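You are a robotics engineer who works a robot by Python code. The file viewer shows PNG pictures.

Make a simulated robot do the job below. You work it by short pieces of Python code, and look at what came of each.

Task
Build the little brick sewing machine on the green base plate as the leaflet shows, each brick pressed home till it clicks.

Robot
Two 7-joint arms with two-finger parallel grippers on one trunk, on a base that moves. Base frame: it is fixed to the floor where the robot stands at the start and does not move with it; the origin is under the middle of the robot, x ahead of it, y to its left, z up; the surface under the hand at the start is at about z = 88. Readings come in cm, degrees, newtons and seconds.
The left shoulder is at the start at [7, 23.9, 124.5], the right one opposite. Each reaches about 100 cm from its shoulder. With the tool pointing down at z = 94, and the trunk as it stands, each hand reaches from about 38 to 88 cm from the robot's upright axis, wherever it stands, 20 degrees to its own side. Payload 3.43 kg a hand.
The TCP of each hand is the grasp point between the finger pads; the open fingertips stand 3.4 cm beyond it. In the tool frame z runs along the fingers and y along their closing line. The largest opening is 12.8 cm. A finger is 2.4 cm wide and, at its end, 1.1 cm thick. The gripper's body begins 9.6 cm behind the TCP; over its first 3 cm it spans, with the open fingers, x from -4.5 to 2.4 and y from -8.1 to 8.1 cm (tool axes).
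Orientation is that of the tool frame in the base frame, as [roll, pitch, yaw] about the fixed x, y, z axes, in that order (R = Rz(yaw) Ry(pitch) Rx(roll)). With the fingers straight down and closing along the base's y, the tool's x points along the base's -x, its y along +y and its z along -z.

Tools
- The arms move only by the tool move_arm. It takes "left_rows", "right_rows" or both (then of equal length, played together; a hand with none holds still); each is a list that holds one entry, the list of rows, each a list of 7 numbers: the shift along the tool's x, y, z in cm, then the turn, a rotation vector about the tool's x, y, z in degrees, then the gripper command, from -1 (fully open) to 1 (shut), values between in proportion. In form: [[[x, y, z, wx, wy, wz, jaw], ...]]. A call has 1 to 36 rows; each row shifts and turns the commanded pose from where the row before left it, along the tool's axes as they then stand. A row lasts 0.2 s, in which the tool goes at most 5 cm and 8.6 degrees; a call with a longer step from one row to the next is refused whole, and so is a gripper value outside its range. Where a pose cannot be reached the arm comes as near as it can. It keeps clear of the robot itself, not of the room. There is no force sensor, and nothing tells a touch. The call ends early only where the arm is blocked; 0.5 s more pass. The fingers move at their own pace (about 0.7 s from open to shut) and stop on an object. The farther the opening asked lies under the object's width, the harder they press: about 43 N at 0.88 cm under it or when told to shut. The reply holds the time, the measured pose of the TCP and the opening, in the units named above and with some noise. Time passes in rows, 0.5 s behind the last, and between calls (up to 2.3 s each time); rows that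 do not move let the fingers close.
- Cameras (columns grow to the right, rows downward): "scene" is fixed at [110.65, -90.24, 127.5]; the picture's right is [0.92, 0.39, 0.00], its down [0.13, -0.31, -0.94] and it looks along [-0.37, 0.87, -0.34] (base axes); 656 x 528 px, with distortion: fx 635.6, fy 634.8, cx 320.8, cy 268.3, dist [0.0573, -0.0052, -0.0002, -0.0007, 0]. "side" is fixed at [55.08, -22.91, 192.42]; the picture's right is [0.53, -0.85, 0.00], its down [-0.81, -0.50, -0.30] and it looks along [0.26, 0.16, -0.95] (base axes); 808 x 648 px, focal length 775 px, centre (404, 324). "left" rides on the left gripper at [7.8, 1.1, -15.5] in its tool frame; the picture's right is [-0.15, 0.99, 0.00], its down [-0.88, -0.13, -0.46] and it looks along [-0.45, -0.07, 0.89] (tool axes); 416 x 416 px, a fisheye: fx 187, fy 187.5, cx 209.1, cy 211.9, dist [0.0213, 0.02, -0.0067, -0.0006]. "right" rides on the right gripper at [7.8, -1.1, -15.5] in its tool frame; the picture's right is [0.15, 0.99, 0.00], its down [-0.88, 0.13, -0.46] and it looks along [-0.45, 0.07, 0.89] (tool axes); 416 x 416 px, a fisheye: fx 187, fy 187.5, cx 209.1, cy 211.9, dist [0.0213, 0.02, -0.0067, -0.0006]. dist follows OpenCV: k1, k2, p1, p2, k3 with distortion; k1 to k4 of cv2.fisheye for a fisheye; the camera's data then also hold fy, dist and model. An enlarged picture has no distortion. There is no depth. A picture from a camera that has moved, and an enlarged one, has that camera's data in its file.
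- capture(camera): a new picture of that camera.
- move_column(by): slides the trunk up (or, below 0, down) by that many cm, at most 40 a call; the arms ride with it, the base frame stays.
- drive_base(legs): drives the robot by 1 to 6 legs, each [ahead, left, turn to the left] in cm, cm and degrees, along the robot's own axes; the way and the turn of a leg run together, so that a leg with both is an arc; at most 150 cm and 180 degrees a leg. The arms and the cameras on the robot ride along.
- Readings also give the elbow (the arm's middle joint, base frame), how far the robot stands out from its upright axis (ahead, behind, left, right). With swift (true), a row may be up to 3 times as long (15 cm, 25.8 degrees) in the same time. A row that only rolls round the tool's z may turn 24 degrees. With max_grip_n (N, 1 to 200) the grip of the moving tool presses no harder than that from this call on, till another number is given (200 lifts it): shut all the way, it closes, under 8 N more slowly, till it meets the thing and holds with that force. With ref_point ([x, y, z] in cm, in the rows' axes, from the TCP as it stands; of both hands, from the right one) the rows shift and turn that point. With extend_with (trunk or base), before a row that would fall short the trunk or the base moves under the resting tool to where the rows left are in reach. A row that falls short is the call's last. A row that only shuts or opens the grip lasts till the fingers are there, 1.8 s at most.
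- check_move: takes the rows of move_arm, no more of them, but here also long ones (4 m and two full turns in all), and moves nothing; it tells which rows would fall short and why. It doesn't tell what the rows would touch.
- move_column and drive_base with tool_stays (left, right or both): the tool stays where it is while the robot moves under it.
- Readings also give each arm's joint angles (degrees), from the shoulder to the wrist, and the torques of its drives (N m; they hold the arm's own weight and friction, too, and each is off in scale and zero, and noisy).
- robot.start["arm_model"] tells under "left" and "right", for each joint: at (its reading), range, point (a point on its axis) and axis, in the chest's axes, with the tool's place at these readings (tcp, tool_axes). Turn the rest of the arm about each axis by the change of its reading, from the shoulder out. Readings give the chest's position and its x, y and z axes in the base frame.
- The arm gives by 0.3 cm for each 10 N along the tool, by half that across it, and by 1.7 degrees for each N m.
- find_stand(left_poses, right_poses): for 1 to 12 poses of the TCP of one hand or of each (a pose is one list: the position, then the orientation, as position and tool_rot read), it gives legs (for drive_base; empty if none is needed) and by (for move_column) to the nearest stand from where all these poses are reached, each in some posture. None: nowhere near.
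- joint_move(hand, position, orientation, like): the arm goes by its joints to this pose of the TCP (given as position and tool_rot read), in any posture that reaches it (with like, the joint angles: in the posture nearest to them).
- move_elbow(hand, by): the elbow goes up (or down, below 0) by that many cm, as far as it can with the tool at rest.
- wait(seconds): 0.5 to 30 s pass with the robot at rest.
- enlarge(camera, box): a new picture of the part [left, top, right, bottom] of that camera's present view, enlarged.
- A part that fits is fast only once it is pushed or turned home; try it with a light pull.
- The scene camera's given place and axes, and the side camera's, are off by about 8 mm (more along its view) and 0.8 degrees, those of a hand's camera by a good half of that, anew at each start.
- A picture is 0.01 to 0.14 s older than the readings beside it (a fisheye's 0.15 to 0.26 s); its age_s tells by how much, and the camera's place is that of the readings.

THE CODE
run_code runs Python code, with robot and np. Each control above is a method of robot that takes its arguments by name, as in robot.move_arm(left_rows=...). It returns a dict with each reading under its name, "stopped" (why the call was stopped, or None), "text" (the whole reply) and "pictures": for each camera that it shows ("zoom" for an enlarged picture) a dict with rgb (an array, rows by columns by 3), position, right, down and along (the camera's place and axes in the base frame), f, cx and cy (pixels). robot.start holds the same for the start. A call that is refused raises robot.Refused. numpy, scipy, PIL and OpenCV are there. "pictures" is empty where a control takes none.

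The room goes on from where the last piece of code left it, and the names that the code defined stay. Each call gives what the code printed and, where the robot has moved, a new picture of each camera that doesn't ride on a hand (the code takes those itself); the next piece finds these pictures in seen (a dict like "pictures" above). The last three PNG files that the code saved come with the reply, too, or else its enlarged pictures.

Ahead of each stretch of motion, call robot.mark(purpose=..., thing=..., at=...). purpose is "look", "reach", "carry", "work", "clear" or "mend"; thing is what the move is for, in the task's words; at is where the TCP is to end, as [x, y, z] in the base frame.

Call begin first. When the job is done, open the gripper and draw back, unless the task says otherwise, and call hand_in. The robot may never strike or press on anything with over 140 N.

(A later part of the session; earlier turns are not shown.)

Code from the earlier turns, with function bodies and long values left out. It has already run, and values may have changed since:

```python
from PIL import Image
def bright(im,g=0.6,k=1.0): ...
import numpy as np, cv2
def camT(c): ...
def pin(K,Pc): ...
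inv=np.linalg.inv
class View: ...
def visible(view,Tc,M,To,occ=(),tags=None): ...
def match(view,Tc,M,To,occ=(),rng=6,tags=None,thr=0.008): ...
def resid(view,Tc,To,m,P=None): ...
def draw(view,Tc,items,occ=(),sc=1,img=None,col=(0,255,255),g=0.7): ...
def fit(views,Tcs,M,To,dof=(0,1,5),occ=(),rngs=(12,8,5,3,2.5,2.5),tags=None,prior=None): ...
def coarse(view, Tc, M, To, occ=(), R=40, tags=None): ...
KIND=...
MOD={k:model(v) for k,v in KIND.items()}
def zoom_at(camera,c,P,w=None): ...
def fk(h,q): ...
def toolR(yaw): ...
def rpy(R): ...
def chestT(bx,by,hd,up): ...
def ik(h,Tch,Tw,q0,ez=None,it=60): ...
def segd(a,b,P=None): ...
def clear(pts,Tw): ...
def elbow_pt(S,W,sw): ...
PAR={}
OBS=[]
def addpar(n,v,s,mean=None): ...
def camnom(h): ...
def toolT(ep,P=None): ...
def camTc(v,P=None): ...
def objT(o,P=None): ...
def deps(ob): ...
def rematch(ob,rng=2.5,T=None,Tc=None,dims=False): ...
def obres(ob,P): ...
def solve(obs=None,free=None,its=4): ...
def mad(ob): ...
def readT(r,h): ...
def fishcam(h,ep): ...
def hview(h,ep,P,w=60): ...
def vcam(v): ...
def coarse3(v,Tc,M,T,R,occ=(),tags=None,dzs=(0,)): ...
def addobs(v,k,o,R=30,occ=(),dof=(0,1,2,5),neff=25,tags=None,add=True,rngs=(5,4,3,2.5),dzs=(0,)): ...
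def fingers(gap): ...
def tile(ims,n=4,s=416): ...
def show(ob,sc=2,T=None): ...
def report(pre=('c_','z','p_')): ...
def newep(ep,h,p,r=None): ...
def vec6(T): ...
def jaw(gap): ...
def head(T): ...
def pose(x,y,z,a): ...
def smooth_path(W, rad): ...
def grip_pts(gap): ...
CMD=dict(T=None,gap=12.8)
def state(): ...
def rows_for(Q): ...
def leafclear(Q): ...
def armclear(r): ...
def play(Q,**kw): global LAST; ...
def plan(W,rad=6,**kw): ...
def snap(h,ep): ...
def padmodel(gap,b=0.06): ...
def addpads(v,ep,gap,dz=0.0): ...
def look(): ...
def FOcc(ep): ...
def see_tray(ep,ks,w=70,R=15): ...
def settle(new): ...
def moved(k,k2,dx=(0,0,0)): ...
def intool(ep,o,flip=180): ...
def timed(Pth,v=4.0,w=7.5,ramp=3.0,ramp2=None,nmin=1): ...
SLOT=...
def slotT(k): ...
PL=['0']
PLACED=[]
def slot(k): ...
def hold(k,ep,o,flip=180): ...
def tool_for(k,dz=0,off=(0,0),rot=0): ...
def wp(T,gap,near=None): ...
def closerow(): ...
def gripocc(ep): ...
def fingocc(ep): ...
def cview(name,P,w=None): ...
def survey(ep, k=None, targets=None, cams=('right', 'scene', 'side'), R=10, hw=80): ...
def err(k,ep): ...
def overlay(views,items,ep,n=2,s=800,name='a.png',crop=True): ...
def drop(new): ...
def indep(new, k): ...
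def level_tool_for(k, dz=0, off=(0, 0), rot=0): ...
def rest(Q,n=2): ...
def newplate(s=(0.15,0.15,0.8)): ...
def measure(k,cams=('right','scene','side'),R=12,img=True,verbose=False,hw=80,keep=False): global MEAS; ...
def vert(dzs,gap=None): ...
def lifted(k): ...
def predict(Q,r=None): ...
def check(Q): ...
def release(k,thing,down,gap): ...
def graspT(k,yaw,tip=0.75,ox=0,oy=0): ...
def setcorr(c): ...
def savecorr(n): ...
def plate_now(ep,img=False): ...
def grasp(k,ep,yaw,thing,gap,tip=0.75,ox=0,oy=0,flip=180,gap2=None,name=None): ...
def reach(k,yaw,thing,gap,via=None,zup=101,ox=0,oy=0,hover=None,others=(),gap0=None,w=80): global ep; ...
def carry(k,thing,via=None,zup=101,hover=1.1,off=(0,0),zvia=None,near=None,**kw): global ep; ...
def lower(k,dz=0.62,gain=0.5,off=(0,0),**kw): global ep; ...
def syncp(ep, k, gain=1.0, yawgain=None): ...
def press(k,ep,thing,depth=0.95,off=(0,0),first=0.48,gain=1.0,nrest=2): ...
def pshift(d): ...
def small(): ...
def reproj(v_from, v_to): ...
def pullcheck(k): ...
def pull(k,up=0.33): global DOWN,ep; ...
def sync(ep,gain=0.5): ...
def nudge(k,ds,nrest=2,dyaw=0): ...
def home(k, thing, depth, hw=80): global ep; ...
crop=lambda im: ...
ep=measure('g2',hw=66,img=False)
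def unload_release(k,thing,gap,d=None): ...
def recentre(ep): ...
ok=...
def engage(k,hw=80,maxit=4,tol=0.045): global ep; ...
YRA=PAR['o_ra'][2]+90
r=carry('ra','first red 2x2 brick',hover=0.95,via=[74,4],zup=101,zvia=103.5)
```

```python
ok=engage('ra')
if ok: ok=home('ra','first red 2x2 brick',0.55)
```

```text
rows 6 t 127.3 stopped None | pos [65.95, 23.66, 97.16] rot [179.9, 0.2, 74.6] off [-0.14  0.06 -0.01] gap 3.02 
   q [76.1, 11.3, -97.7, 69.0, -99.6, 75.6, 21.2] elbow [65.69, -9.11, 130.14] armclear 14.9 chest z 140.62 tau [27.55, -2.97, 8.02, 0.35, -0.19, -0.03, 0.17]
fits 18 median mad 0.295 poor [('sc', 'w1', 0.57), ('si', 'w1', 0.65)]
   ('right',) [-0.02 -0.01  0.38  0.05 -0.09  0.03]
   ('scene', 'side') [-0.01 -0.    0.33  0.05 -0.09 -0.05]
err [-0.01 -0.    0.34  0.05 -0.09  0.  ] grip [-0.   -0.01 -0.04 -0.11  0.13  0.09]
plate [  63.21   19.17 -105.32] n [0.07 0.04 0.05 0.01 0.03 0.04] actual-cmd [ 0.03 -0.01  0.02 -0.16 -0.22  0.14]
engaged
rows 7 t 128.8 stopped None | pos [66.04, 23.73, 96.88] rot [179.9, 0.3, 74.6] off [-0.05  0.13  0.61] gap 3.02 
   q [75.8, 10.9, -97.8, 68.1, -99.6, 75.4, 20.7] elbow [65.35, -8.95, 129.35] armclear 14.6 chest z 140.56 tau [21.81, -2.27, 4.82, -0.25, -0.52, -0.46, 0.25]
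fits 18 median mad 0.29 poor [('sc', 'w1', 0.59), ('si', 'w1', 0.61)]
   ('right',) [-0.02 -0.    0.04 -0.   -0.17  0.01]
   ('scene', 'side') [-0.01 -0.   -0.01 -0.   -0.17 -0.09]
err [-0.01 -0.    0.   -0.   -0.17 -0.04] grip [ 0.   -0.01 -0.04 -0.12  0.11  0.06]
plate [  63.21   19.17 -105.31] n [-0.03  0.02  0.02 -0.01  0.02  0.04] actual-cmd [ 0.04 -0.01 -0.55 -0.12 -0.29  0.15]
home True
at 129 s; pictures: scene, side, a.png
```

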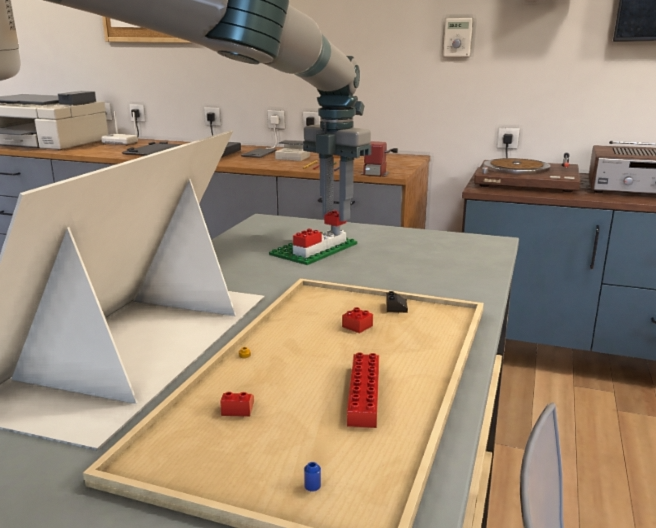

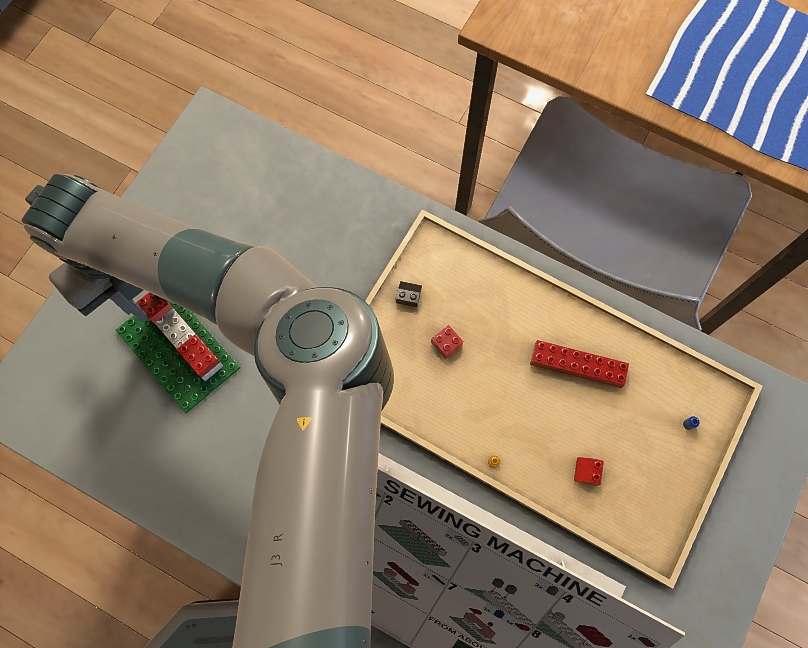

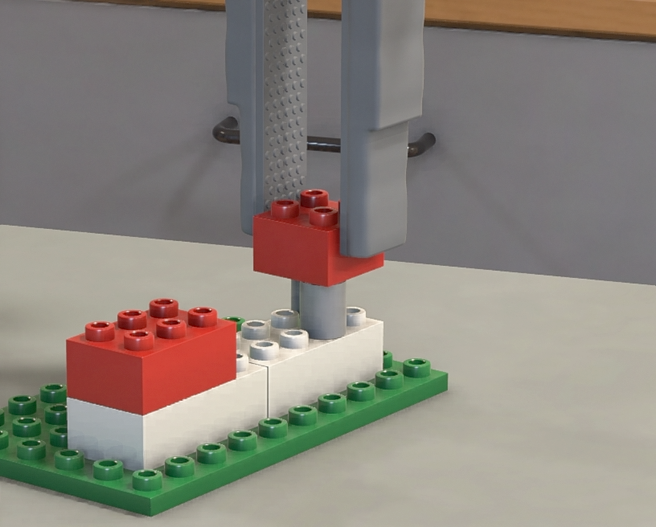

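```python
res=pull('ra',0.25)
```

```text
rows 5 t 129.9 stopped None | pos [66.08, 23.79, 96.91] rot [179.9, 0.1, 74.6] off [-0.01  0.19 -0.16] gap 3.02 
   q [76.0, 11.3, -97.7, 69.0, -99.7, 75.5, 21.2] elbow [65.86, -9.37, 129.89] armclear 14.8 chest z 140.64 tau [29.06, -1.6, 9.0, -0.17, -0.06, 0.24, 0.14]
scene plate moved in picture by (1, -4) px = up 0.14 cm corr 0.975
right plate moved in picture by (0, 0) px  corr 0.996
at 130 s; pictures: scene, side, a.png
```

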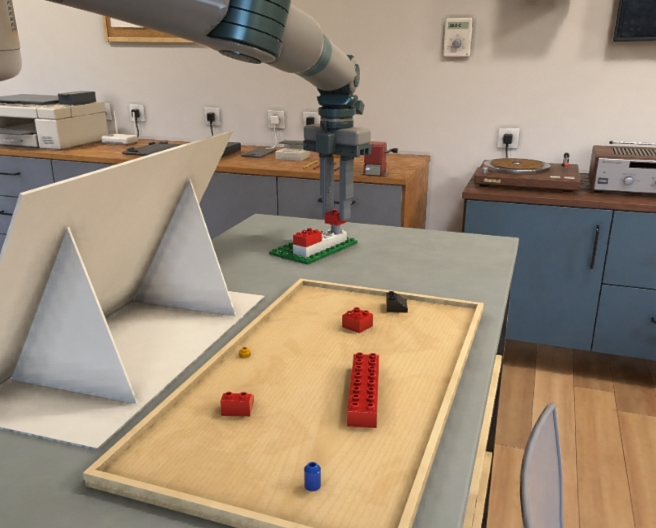

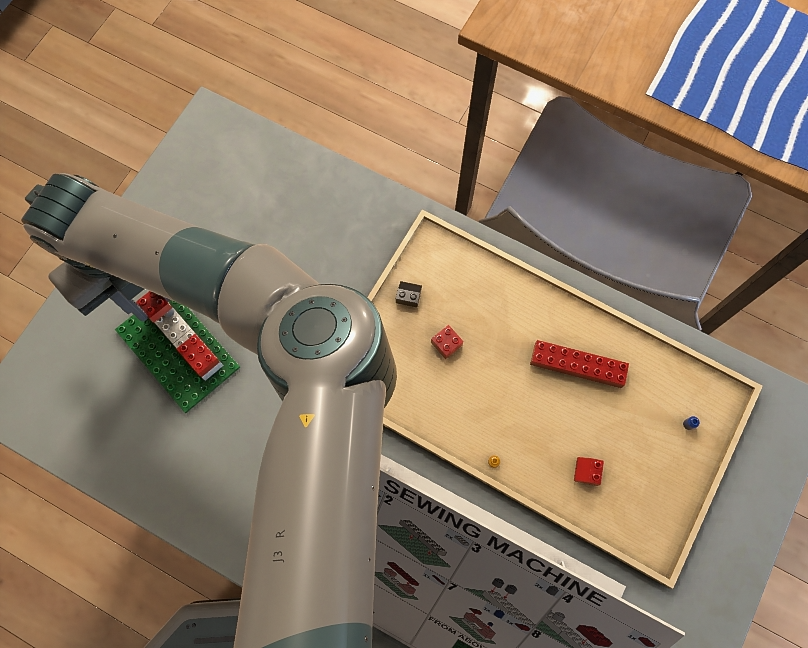

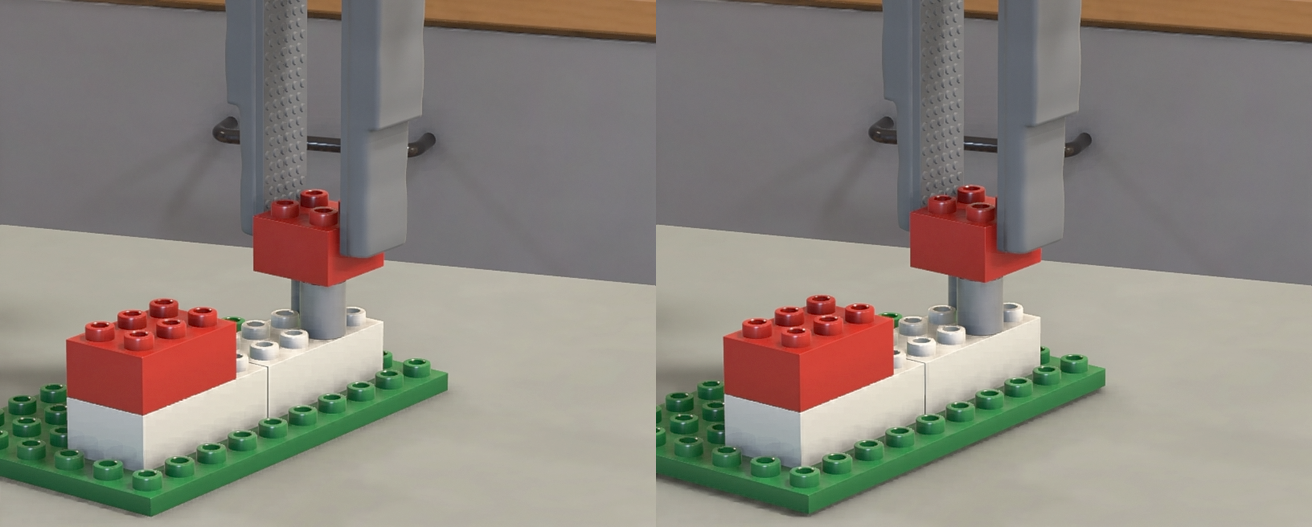

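```python
r=release('ra','first red 2x2 brick',0.26,5.2)
r=reach('rb',PAR['o_rb'][2]+180,'second red 2x2 brick',5.0,others=('bs','r28'),via=[77,4],zup=104,w=85)
```

```text
rows 4 t 131.0 stopped None | pos [66.01, 23.64, 96.74] rot [179.8, 0.3, 74.6] off [-0.08  0.04 -0.07] gap 5.24 
   q [75.8, 11.0, -97.8, 68.5, -99.8, 75.4, 21.0] elbow [65.53, -9.16, 129.51] armclear 14.6 chest z 140.64 tau [28.46, -2.08, 8.77, 0.42, -0.28, -0.09, 0.26]
rows 21 hand-leaflet 11.5 arm axis-leaflet 14.6 pred q [ 73.  54. -99.  85. -99.  67.  -2.] elbow [ 70. -40. 132.] | every row is in reach
rows 21 t 136.0 stopped None | pos [83.67, -12.39, 95.45] rot [179.9, 0.2, 71.8] off [ 0.05 -0.15  0.12] gap 5.12 
   q [73.9, 54.5, -98.7, 86.9, -99.2, 68.0, -0.9] elbow [70.16, -40.46, 132.48] armclear 18.2 chest z 140.56 tau [21.68, 2.57, 9.14, 0.01, -0.15, 0.16, 0.25]
rb [0.02 0.   0.09] 0.25 382
bs [ 0.   -0.02  0.1 ] 0.54 266
r28 [ 0.27  0.4  -0.07] 0.28 33
mad [0.77, 0.73, 1.14]
o_rb [  83.62  -12.24 -108.14] [0.02 0.02 0.08]
n_R48 [ 0.01 -0.05  0.04  0.04 -0.03  0.53] [0.02 0.02 0.02 0.06 0.06 0.02]
actual-cmd [-0.13  0.03 -0.14 -0.13 -0.29  0.57]
brick in tool [ 0.17 -0.05  6.74] yaw diff 0.53807628924244
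plate [  63.22   19.16 -105.31] [('sc', 'plate', 0.4), ('sc', 'w1', 0.57), ('sc', 'w2', 0.43), ('sc', 'r23', 0.45), ('si', 'plate', 0.36), ('si', 'w1', 0.69), ('si', 'w2', 0.39), ('si', 'r23', 0.4), ('si', 'ra', 0.44)]
at 136 s; pictures: scene, side, a.png
```

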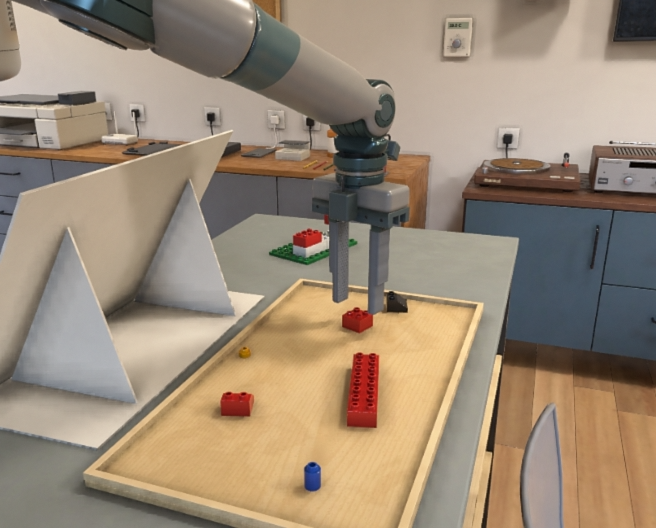

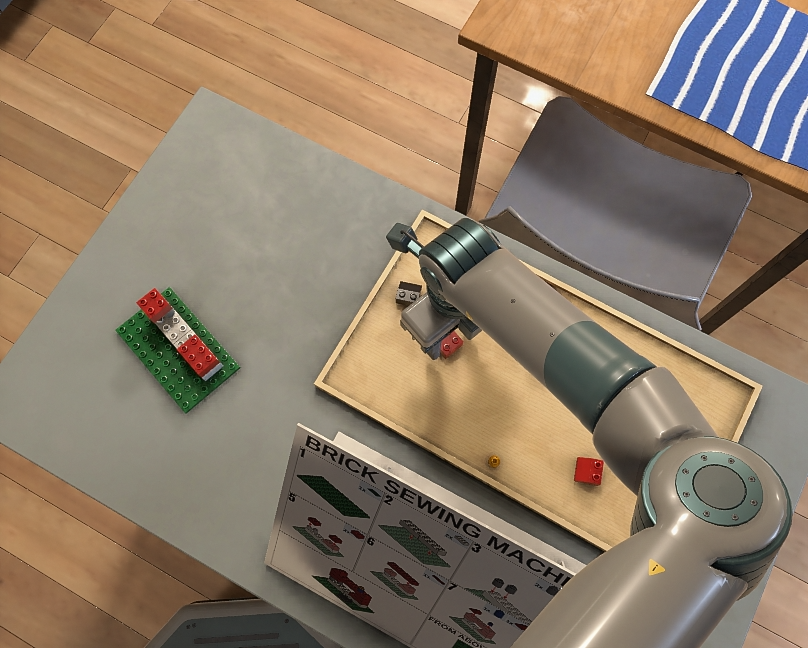

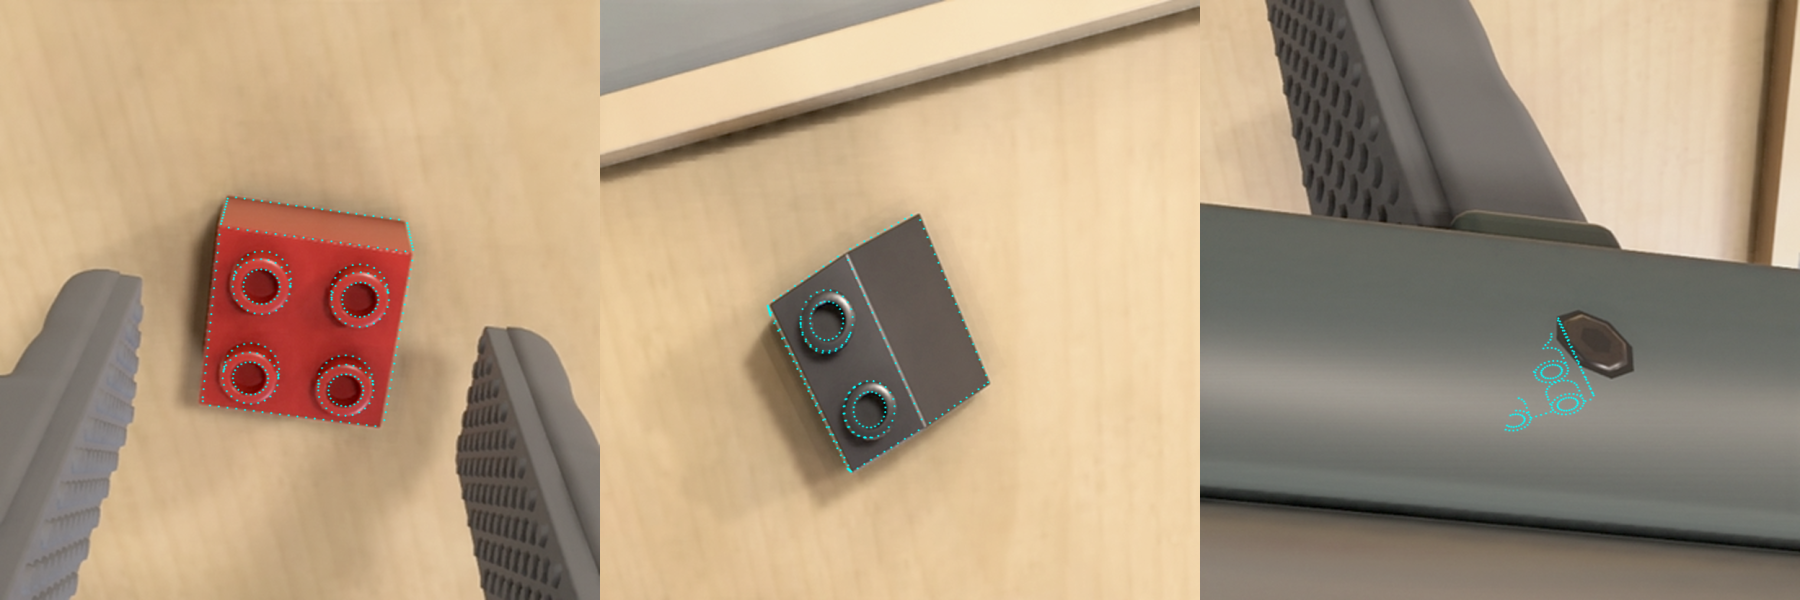

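```python
OBS[:]=[ob for ob in OBS if not(ob['k']=='r28' and getattr(ob['v'],'ep','')==ep)]
def FOcc(ep): return [fingocc(ep)]
new=[ob for ob in OBS if getattr(ob['v'],'ep','')==ep]; PAR['n_'+ep][:]=0
for ob in new: rematch(ob,2.5,T=ob['T'])
settle(new); settle(new); report(('c_','z','n_'+ep)); print('actual-cmd',vec6(inv(CMD['T'])@toolT(ep)))
def audit(ep,cams=('scene','side'),name='a.png'):
    items=[('plate',('plate',PL[0]))]+[(q,('plate',PL[0],q)) for q in PLACED]
    P=objT(items[0][1])[:3,3]+[0,0,0.5+0.96*max(SLOT[q][2] for q in PLACED)]; vs=[cview(c,P) for c in cams]; Tc=[camTc(v) for v in vs]; out={}
    for q,o in items:
        occ=[(MOD[a],objT(b)) for a,b in items if a!=q]+[(gripocc(ep)[0],toolT(ep))]
        dof=(0,1,2) if KIND[q][0]=='round' else (0,1,2,3,4,5)
        T,info=fit(vs,Tc,MOD[q],objT(o),dof=dof,occ=occ,rngs=(3,2.5,2.2),prior=[.3,.3,.3,2,2,2][:len(dof)]); out[q]=T
        print(q,vec6(inv(objT(o) if q=='plate' else out['plate']@slotT(q))@T),'n',info['n'],'mad',round(info['mad'],2))
    Image.fromarray(bright(np.hstack([cv2.resize(v.rgb,None,fx=800/v.rgb.shape[0],fy=800/v.rgb.shape[0],interpolation=cv2.INTER_CUBIC) for v in vs]),0.75)).save(name); return out
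out=audit(ep)
```

```text
mad [0.27, 0.53]
mad [0.26, 0.5]
c_side [ 0.2  -0.06  0.3  -0.21 -0.05 -0.18] [0.05 0.07 0.03 0.04 0.03 0.04]
c_scene [ 0.5  -0.65  0.1  -0.5  -0.08  0.23] [0.06 0.03 0.03 0.01 0.04 0.02]
c_left [ 0.13 -0.02  0.42 -0.23 -0.21 -0.11] [0.07 0.07 0.03 0.08 0.07 0.06]
c_right [ 0.27  0.09  0.89  0.7   0.18 -0.05] [0.01 0.02 0.02 0.03 0.04 0.04]
ztray [88.72] [0.02]
ztab [87.91] [0.02]
n_R48 [ 0.01 -0.01  0.04 -0.01 -0.01  0.03] [0.02 0.02 0.02 0.06 0.06 0.04]
actual-cmd [-0.13  0.06 -0.13 -0.18 -0.27  0.07]
plate [ 0.    0.   -0.    0.01 -0.02 -0.02] n 4347 mad 0.3
w1 [ 0.01  0.02  0.01  0.48 -0.25 -0.04] n 409 mad 0.33
w2 [ 0.01  0.02  0.01  0.24 -0.16 -0.13] n 613 mad 0.27
g1 [-0.01 -0.01  0.01 -0.01  0.02  0.02] n 28 mad 0.11
g2 [-0.   -0.    0.    0.01  0.02  0.02] n 3 mad 0.0
r23 [-0.    0.01 -0.    0.58 -0.11 -0.15] n 1108 mad 0.4
ra [-0.02 -0.02 -0.02 -0.43 -0.12  0.15] n 386 mad 0.27
at 136 s; pictures: a.png
```

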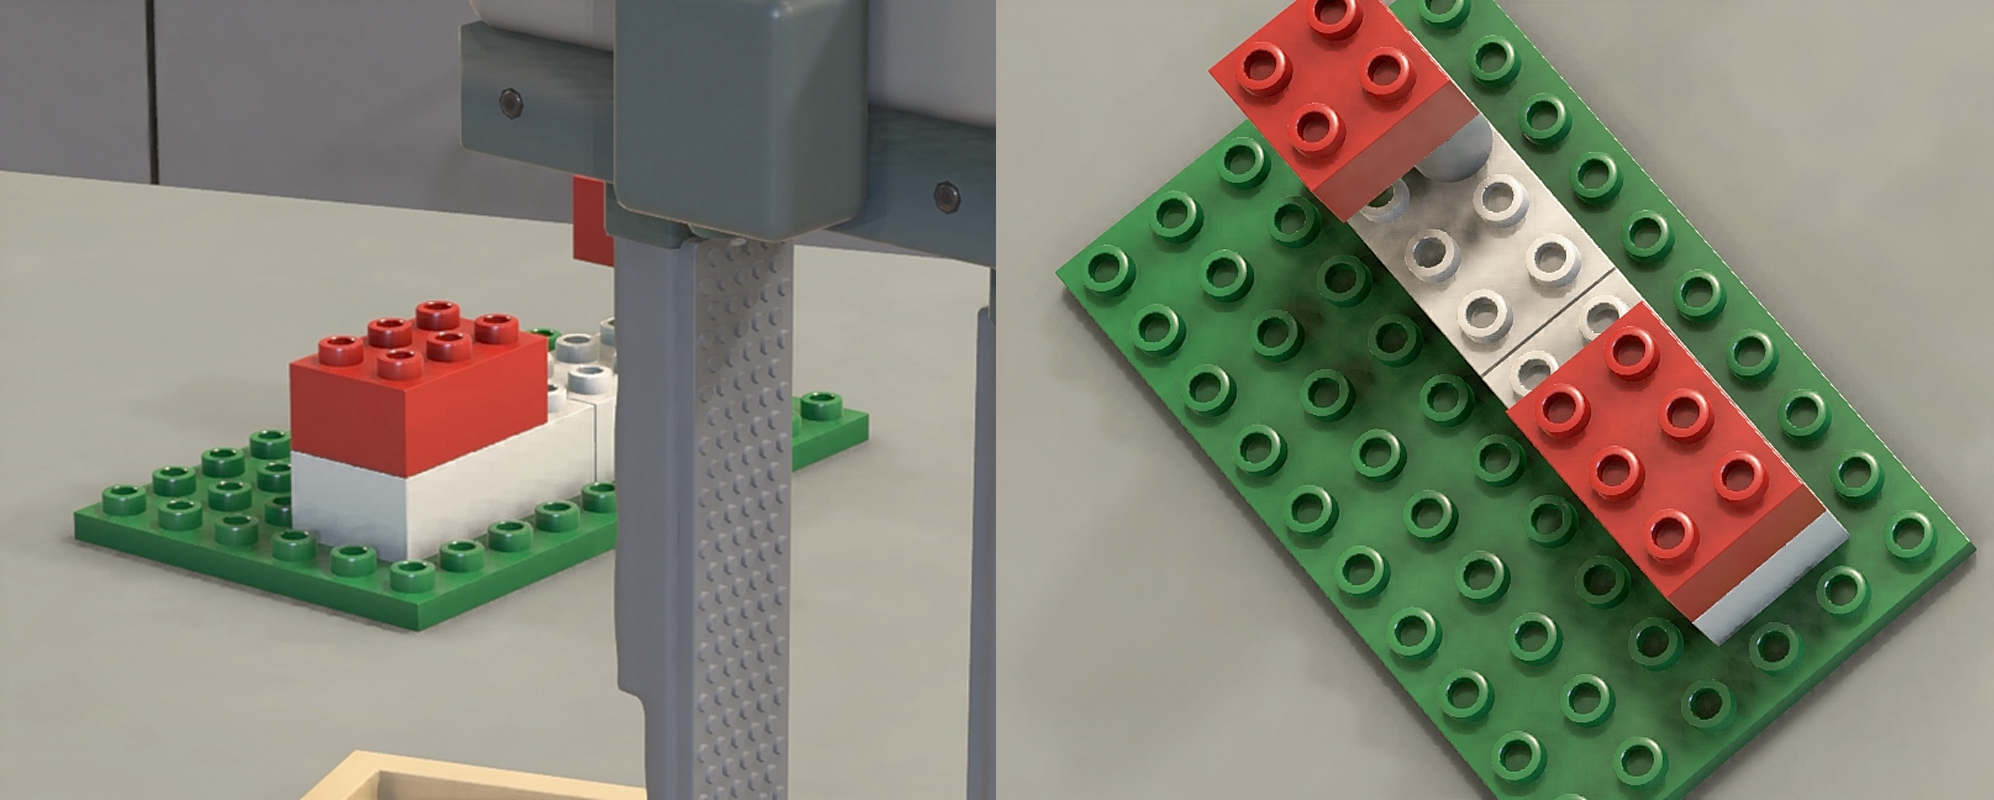

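```python
r=grasp('rb',ep,PAR['o_rb'][2]+180,'second red 2x2 brick',5.0,gap2=4.6)
assert 2.8<r['right_finger_gap']<3.3
r=carry('rb','second red 2x2 brick',hover=0.95,via=[76,3],zup=101,zvia=103.5,img=False)
ok=r is not None and engage('rb')
if ok: ok=home('rb','second red 2x2 brick',0.8)
if ok: res=pull('rb',0.27)
```

```text
corr rb [-0.08 -0.04  0.15] [ 0.27 -0.11  0.21]
rows 8 t 138.2 stopped None | pos [83.53, -12.06, 92.9] rot [-179.8, -0.1, 71.7] off [-0.09  0.18  0.03] gap 3.03 
   q [71.4, 53.2, -98.7, 84.4, -99.4, 65.4, -1.9] elbow [69.58, -39.89, 131.3] armclear 16.8 chest z 140.56 tau [21.65, 4.88, 8.82, -0.24, 0.04, 0.15, 0.09]
rows 20 hand-leaflet 10.4 arm axis-leaflet 13.3 pred q [  76.   24.  -99.   91. -104.   76.   31.] elbow [ 69. -18. 130.] | every row is in reach
rows 20 t 143.0 stopped None | pos [63.38, 14.14, 97.61] rot [-179.9, 0.1, 74.7] off [-0.11  0.03  0.11] gap 3.03 
   q [76.0, 24.0, -99.2, 92.3, -103.8, 75.9, 32.1] elbow [69.35, -18.01, 130.67] armclear 13.5 chest z 140.6 tau [25.82, -0.79, 8.45, 0.46, -0.17, 0.08, 0.28]
fits 16 median mad 0.4 poor [('sc', 'r23', 0.56), ('sc', 'rb', 0.59), ('si', 'rb', 0.57)]
   ('right',) [-0.02 -0.1   1.   -0.01 -0.34  0.12]
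   ('scene', 'side') [ 0.03 -0.11  0.98 -0.01 -0.34  0.15]
err [ 0.01 -0.1   0.96 -0.01 -0.34  0.07] grip [ 0.12 -0.01  0.    0.1  -0.26 -0.03]
plate [  63.21   19.15 -105.36] n [0.11 0.04 0.07 0.02 0.06 0.01] actual-cmd [ 0.11 -0.09 -0.01  0.1  -0.09 -0.06]
rows 6 t 144.2 stopped None | pos [63.69, 14.37, 96.87] rot [-179.9, 0.1, 74.8] off [0.13 0.2  0.03] gap 3.03 
   q [75.5, 23.9, -99.3, 91.5, -104.2, 75.3, 31.6] elbow [69.31, -17.91, 130.03] armclear 13.1 chest z 140.61 tau [23.63, -0.89, 8.34, 0.65, -0.21, 0.16, 0.05]
fits 16 median mad 0.32 poor [('sc', 'w1', 0.57)]
   ('right',) [-0.02 -0.01  0.38 -0.1  -0.17  0.08]
   ('scene', 'side') [-0.   -0.01  0.34 -0.1  -0.17  0.07]
err [-0.   -0.01  0.34 -0.1  -0.17  0.08] grip [ 0.09 -0.01  0.02  0.08 -0.09 -0.01]
plate [  63.22   19.16 -105.29] n [-0.08 -0.07 -0.    0.08  0.02 -0.  ] actual-cmd [ 0.02 -0.03 -0.02  0.18 -0.08 -0.11]
engaged
rows 8 t 145.9 stopped None | pos [63.52, 14.23, 96.63] rot [-179.9, 0.1, 74.7] off [-0.04  0.06  0.91] gap 3.03 
   q [75.1, 23.6, -99.3, 90.6, -104.2, 75.2, 31.1] elbow [69.33, -17.81, 130.09] armclear 12.8 chest z 140.63 tau [16.48, -1.0, 3.0, -0.97, -0.74, -0.48, 0.18]
fits 16 median mad 0.3 poor []
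   ('right',) [-0.02 -0.01  0.04 -0.06 -0.15  0.03]
   ('scene', 'side') [-0.01 -0.01  0.   -0.06 -0.15  0.02]
err [-0.01 -0.01  0.   -0.06 -0.15  0.02] grip [ 0.09 -0.01  0.03  0.09 -0.02 -0.02]
plate [  63.22   19.16 -105.31] n [-0.02  0.06  0.1   0.02  0.04 -0.01] actual-cmd [ 0.03 -0.03 -0.8   0.15 -0.13 -0.04]
home True
rows 6 t 147.2 stopped None | pos [63.55, 14.29, 96.64] rot [-179.9, 0.2, 74.7] off [-0.01  0.12 -0.15] gap 3.03 
   q [75.3, 23.8, -99.3, 91.3, -104.2, 75.5, 31.5] elbow [69.26, -17.93, 130.25] armclear 13.0 chest z 140.67 tau [27.59, -1.19, 9.7, 0.78, -0.13, 0.23, 0.26]
scene plate moved in picture by (0, -5) px = up 0.17 cm corr 0.973
right plate moved in picture by (0, 0) px  corr 0.999
at 147 s; pictures: scene, side, a.png
```

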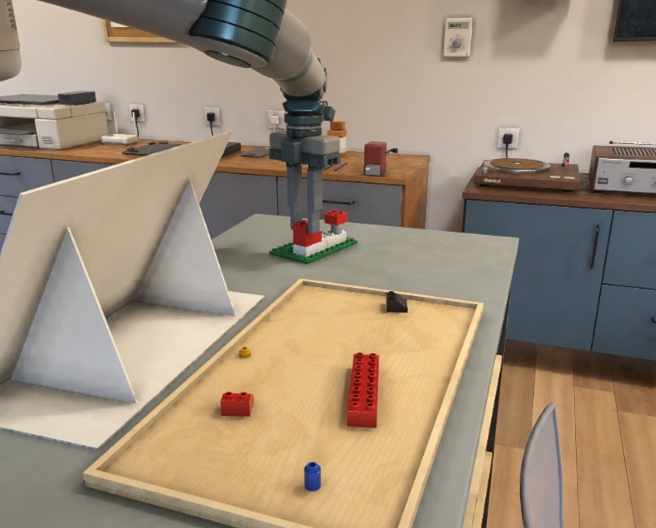

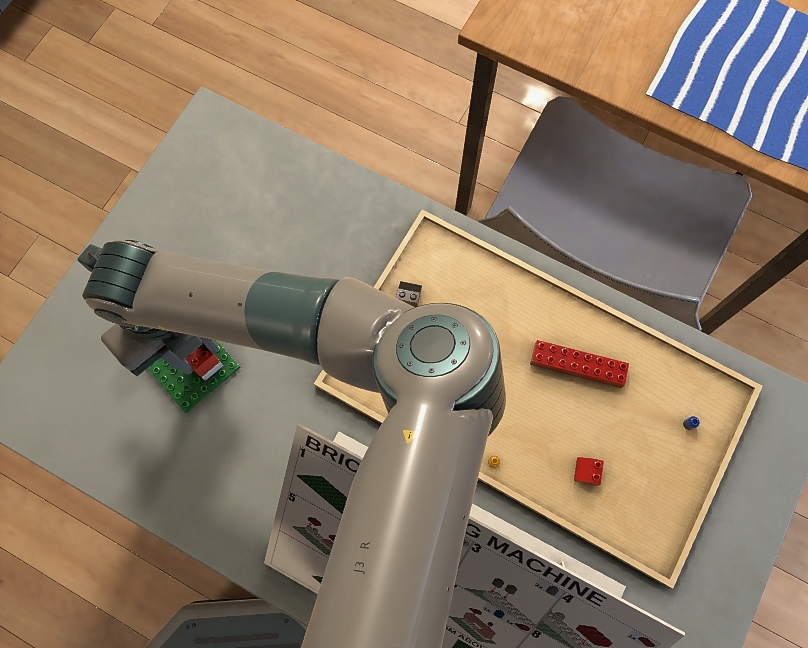

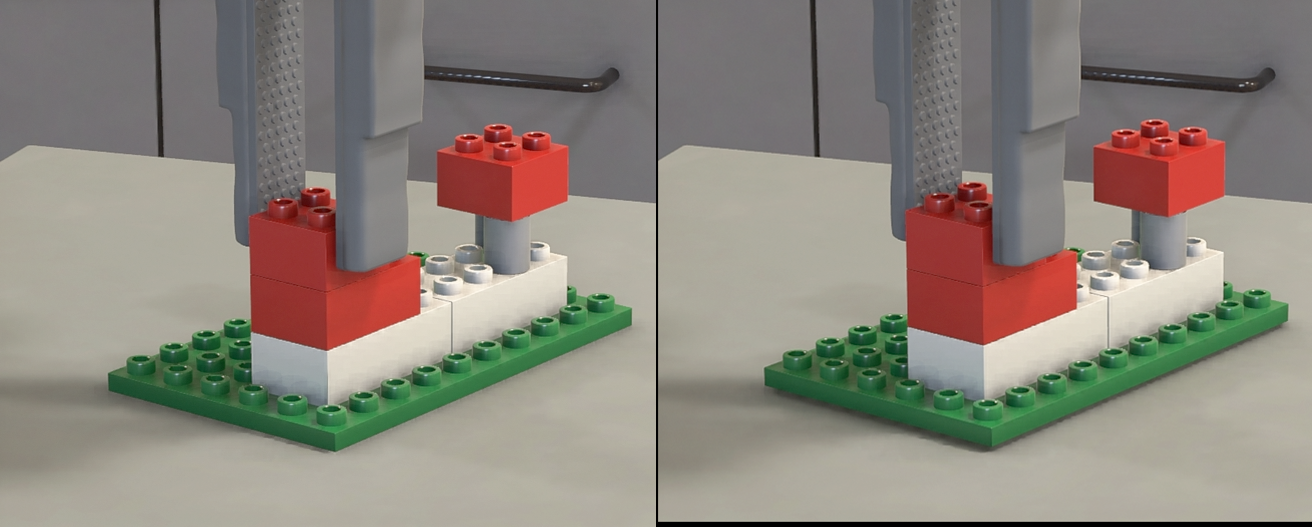

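```python
r=release('rb','second red 2x2 brick',0.28,5.2)
r=reach('r28',PAR['o_r28'][2]+180,'long red 2x8 brick',5.0,others=(),via=[78,-1],zup=103.5,w=130)
```

```text
rows 4 t 148.3 stopped None | pos [63.57, 14.19, 96.36] rot [-179.8, 0.3, 74.6] off [ 0.01  0.02 -0.15] gap 5.24 
   q [75.1, 23.7, -99.3, 90.9, -104.3, 75.3, 31.3] elbow [69.36, -18.3, 129.75] armclear 12.9 chest z 140.67 tau [24.98, -0.63, 9.32, 0.18, -0.11, 0.09, 0.14]
rows 24 hand-leaflet 8.9 arm axis-leaflet 12.9 pred q [  73.   66. -100.   75.  -90.   63.  -62.] elbow [ 67. -48. 134.] | every row is in reach
rows 24 t 153.7 stopped None | pos [90.6, -29.22, 95.39] rot [179.8, -0.2, 106.8] off [ 0.07 -0.09  0.06] gap 5.04 
   q [73.4, 66.5, -100.4, 76.2, -90.6, 63.2, -60.5] elbow [66.71, -48.93, 134.48] armclear 18.4 chest z 140.52 tau [18.55, 4.12, 8.93, -0.61, -0.24, 0.3, 0.28]
r28 [ 0.04 -0.01 -0.  ] 0.21 1276
mad [0.21]
o_r28 [ 90.53 -29.13 -72.91] [0.02 0.02 0.05]
n_R53 [ 0.02 -0.03 -0.    0.    0.   -0.01] [0.02 0.02 0.03 0.06 0.06 0.05]
actual-cmd [-0.09 -0.05 -0.1  -0.11  0.11  0.32]
brick in tool [0.08 0.04 6.71] yaw diff 0.32314007769838327
plate [  63.26   19.24 -105.27] [('sc', 'plate', 0.38), ('si', 'plate', 0.35), ('si', 'w1', 0.56), ('si', 'w2', 0.37), ('si', 'r23', 0.57), ('si', 'ra', 0.45), ('si', 'rb', 0.55)]
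at 154 s; pictures: scene, side, a.png
```

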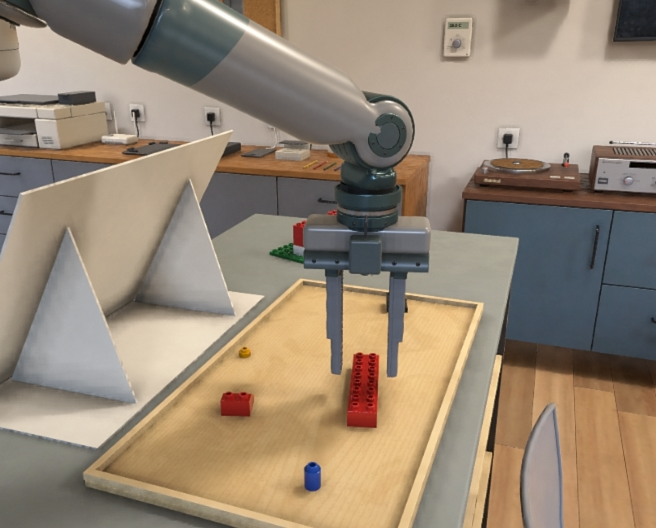

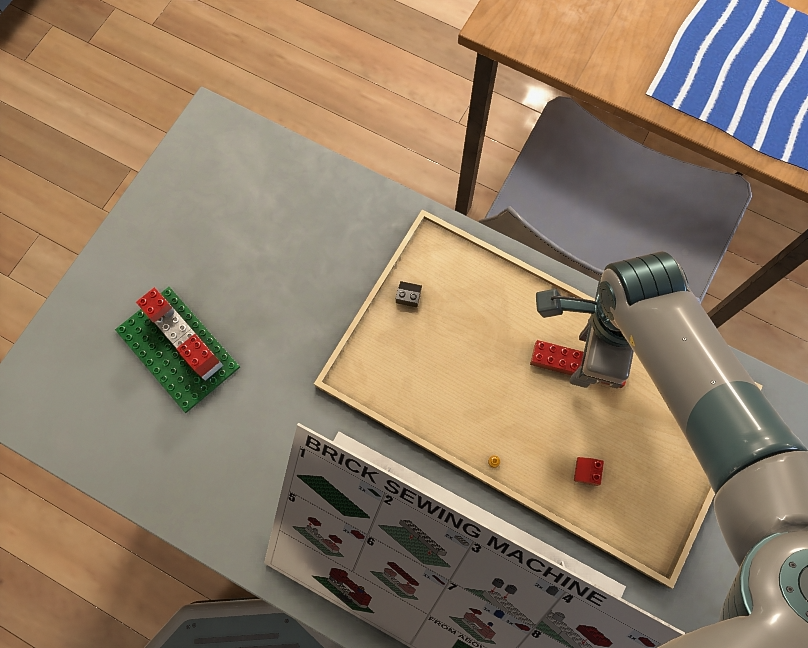

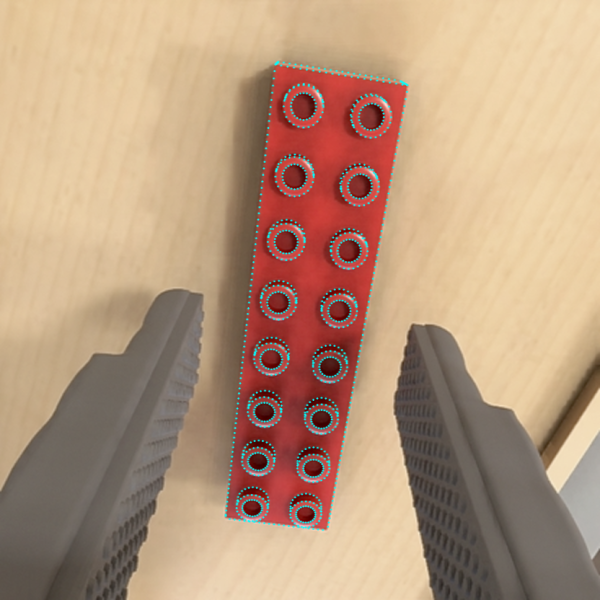

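```python
r=grasp('r28',ep,PAR['o_r28'][2]+180,'long red 2x8 brick',5.0,gap2=4.6,tip=0.45)
assert 2.8<r['right_finger_gap']<3.3
r=carry('r28','long red 2x8 brick',hover=1.0,via=[78,-1],zup=102,zvia=105.5,hw=130)
```

```text
corr r28 [-0.1  -0.02  0.14] [ 0.5  -0.11  0.08]
rows 8 t 156.0 stopped None | pos [90.56, -29.2, 92.55] rot [-179.7, 0.1, 107.1] off [ 0.03 -0.07 -0.02] gap 3.07 
   q [70.6, 64.5, -100.5, 73.3, -90.3, 60.8, -61.7] elbow [67.19, -47.63, 133.0] armclear 17.2 chest z 140.52 tau [18.15, 5.49, 7.78, -1.04, -0.09, 0.08, 0.17]
rows 26 hand-leaflet 9.7 arm axis-leaflet 15.8 pred q [  78.   18.  -98.   82. -100.   76.   27.] elbow [ 68. -14. 131.] | every row is in reach
rows 26 t 162.0 stopped None | pos [64.79, 18.95, 99.12] rot [179.9, -0.2, 74.5] off [-0.01  0.13 -0.05] gap 3.07 
   q [77.8, 18.6, -98.4, 83.4, -100.8, 76.4, 28.2] elbow [68.53, -14.13, 131.36] armclear 15.9 chest z 140.52 tau [26.22, -1.72, 9.27, 0.71, -0.21, 0.05, 0.2]
fits 15 median mad 0.44 poor [('sc', 'w1', 0.77), ('sc', 'rb', 0.67), ('si', 'rb', 0.67)]
   ('right',) [-0.12 -0.12  0.91  0.2   0.44 -0.16]
   ('scene', 'side') [-0.09 -0.09  0.91  0.2   0.44 -0.25]
err [-0.1  -0.11  0.91  0.2   0.44 -0.16] grip [ 0.04  0.   -0.08  0.14  0.15  0.06]
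plate [  63.27   19.23 -105.2 ] n [ 0.03 -0.07 -0.03  0.07  0.08 -0.02] actual-cmd [ 0.12 -0.11  0.02 -0.06  0.29  0.16]
at 162 s; pictures: scene, side, a.png
```

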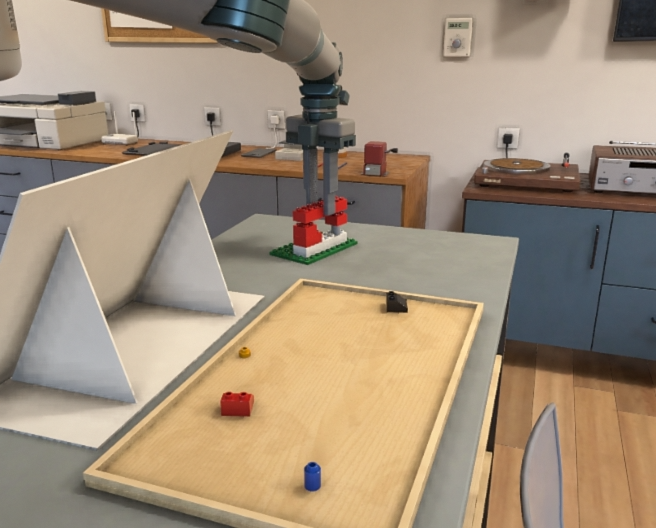

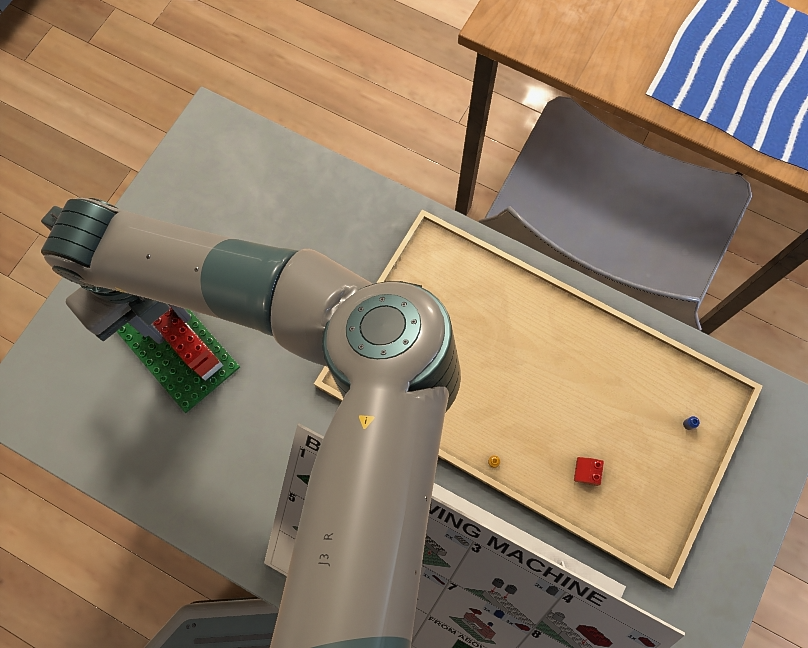

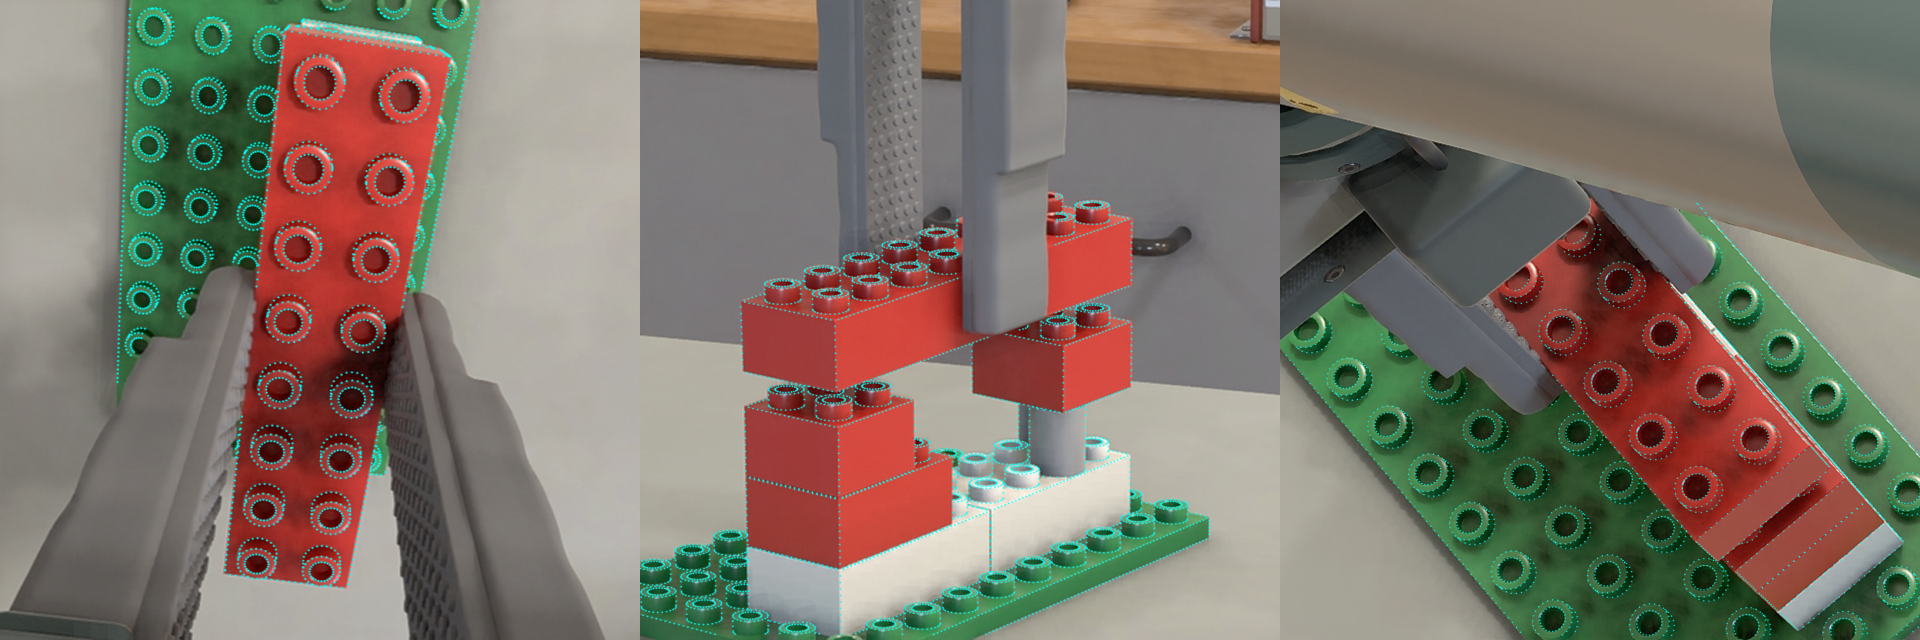

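```python
ok=engage('r28',hw=130)
```

```text
rows 6 t 163.2 stopped None | pos [64.73, 18.83, 98.56] rot [179.9, -0.1, 74.4] off [-0.11  0.05 -0.01] gap 3.07 
   q [77.4, 18.5, -98.6, 82.9, -101.0, 76.0, 27.9] elbow [67.83, -14.24, 131.0] armclear 15.5 chest z 140.53 tau [26.22, -2.18, 7.57, -0.38, -0.16, 0.17, 0.19]
fits 15 median mad 0.4 poor [('sc', 'w1', 0.78), ('sc', 'rb', 0.62), ('si', 'rb', 0.72)]
   ('right',) [-0.01 -0.    0.4   0.17  0.36 -0.08]
   ('scene', 'side') [-0.01 -0.01  0.39  0.17  0.36 -0.16]
err [-0.   -0.01  0.4   0.17  0.36 -0.2 ] grip [ 0.02 -0.01 -0.06  0.06  0.27 -0.02]
plate [  63.28   19.24 -105.26] n [ 0.07  0.   -0.02 -0.02  0.03 -0.03] actual-cmd [ 0.05 -0.04 -0.05 -0.12  0.09  0.17]
rows 5 t 164.3 stopped None | pos [64.74, 18.83, 98.53] rot [-180.0, 0.1, 74.6] off [-0.11  0.05  0.02] gap 3.07 
   q [77.4, 18.4, -98.6, 82.7, -100.8, 76.1, 27.8] elbow [68.22, -14.04, 131.32] armclear 15.5 chest z 140.52 tau [25.83, -1.03, 6.61, 0.07, -0.19, 0.24, 0.23]
fits 15 median mad 0.38 poor [('sc', 'w1', 0.78), ('sc', 'rb', 0.65), ('si', 'r23', 0.57), ('si', 'rb', 0.77)]
   ('right',) [-0.01 -0.01  0.37  0.11  0.17 -0.02]
   ('scene', 'side') [-0.01 -0.01  0.36  0.11  0.17 -0.09]
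err [-0.   -0.02  0.37  0.11  0.17 -0.14] grip [ 0.02 -0.01 -0.05  0.05  0.25 -0.04]
plate [  63.29   19.23 -105.31] n [ 0.07  0.04  0.   -0.04  0.02 -0.01] actual-cmd [ 0.05 -0.03 -0.08 -0.07 -0.08  0.15]
engaged
at 164 s; pictures: scene, side, a.png
```

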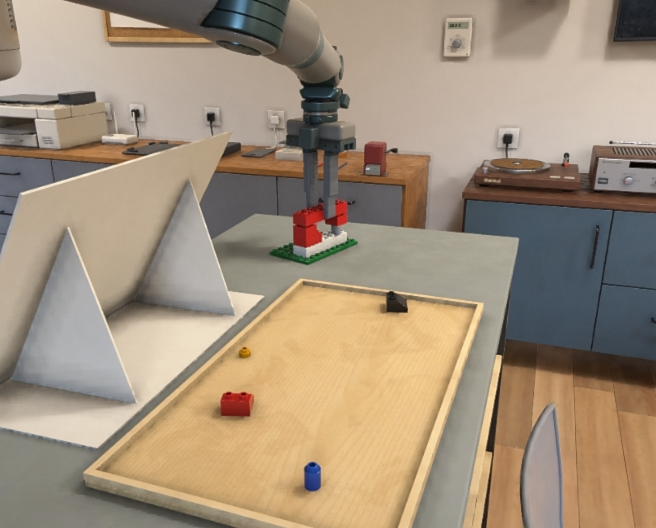

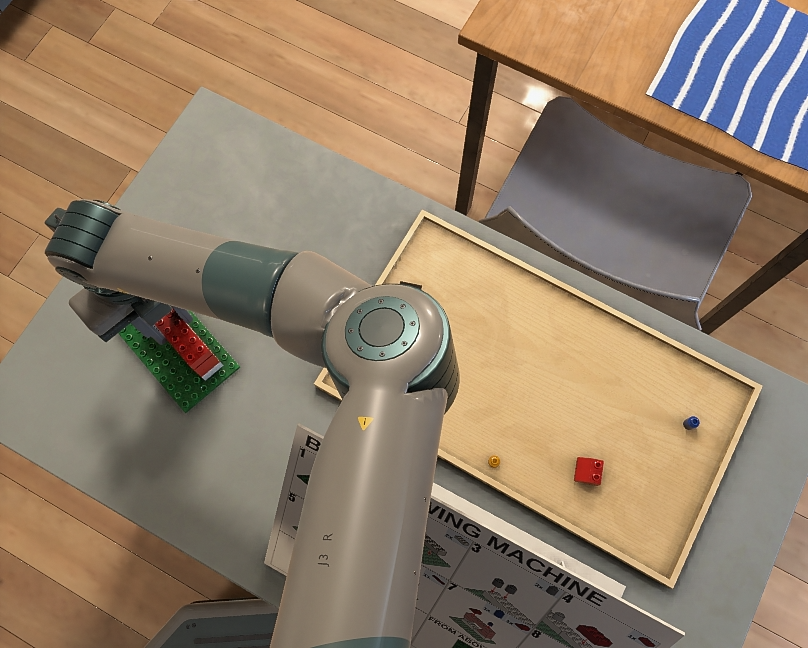

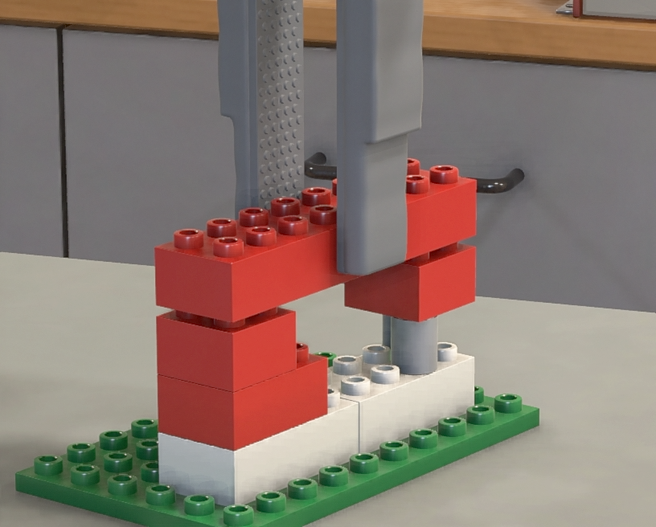

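```python
ok=home('r28','long red 2x8 brick',1.05,hw=130)
```

```text
rows 9 t 166.2 stopped None | pos [64.9, 18.89, 98.22] rot [-180.0, 0.2, 74.6] off [0.05 0.11 1.05] gap 3.07 
   q [76.9, 18.0, -98.6, 81.4, -100.8, 76.0, 27.0] elbow [68.18, -13.77, 131.18] armclear 15.4 chest z 140.78 tau [15.06, -0.45, 1.64, -1.27, -0.71, -0.7, 0.34]
fits 13 median mad 0.3 poor [('sc', 'w1', 0.61), ('si', 'w1', 0.61), ('si', 'r23', 0.9)]
   ('right',) [-0.02 -0.01  0.    0.1  -0.05 -0.01]
   ('scene', 'side') [-0.01 -0.01  0.    0.1  -0.05 -0.06]
err [-0.02 -0.01  0.    0.1  -0.05 -0.07] grip [ 0.02 -0.01 -0.05  0.06  0.18 -0.02]
plate [  63.29   19.23 -105.4 ] n [ 0.05 -0.04  0.02 -0.04  0.03  0.04] actual-cmd [ 0.07 -0.03 -1.05 -0.03 -0.23  0.17]
home True
at 166 s; pictures: scene, side, a.png
```

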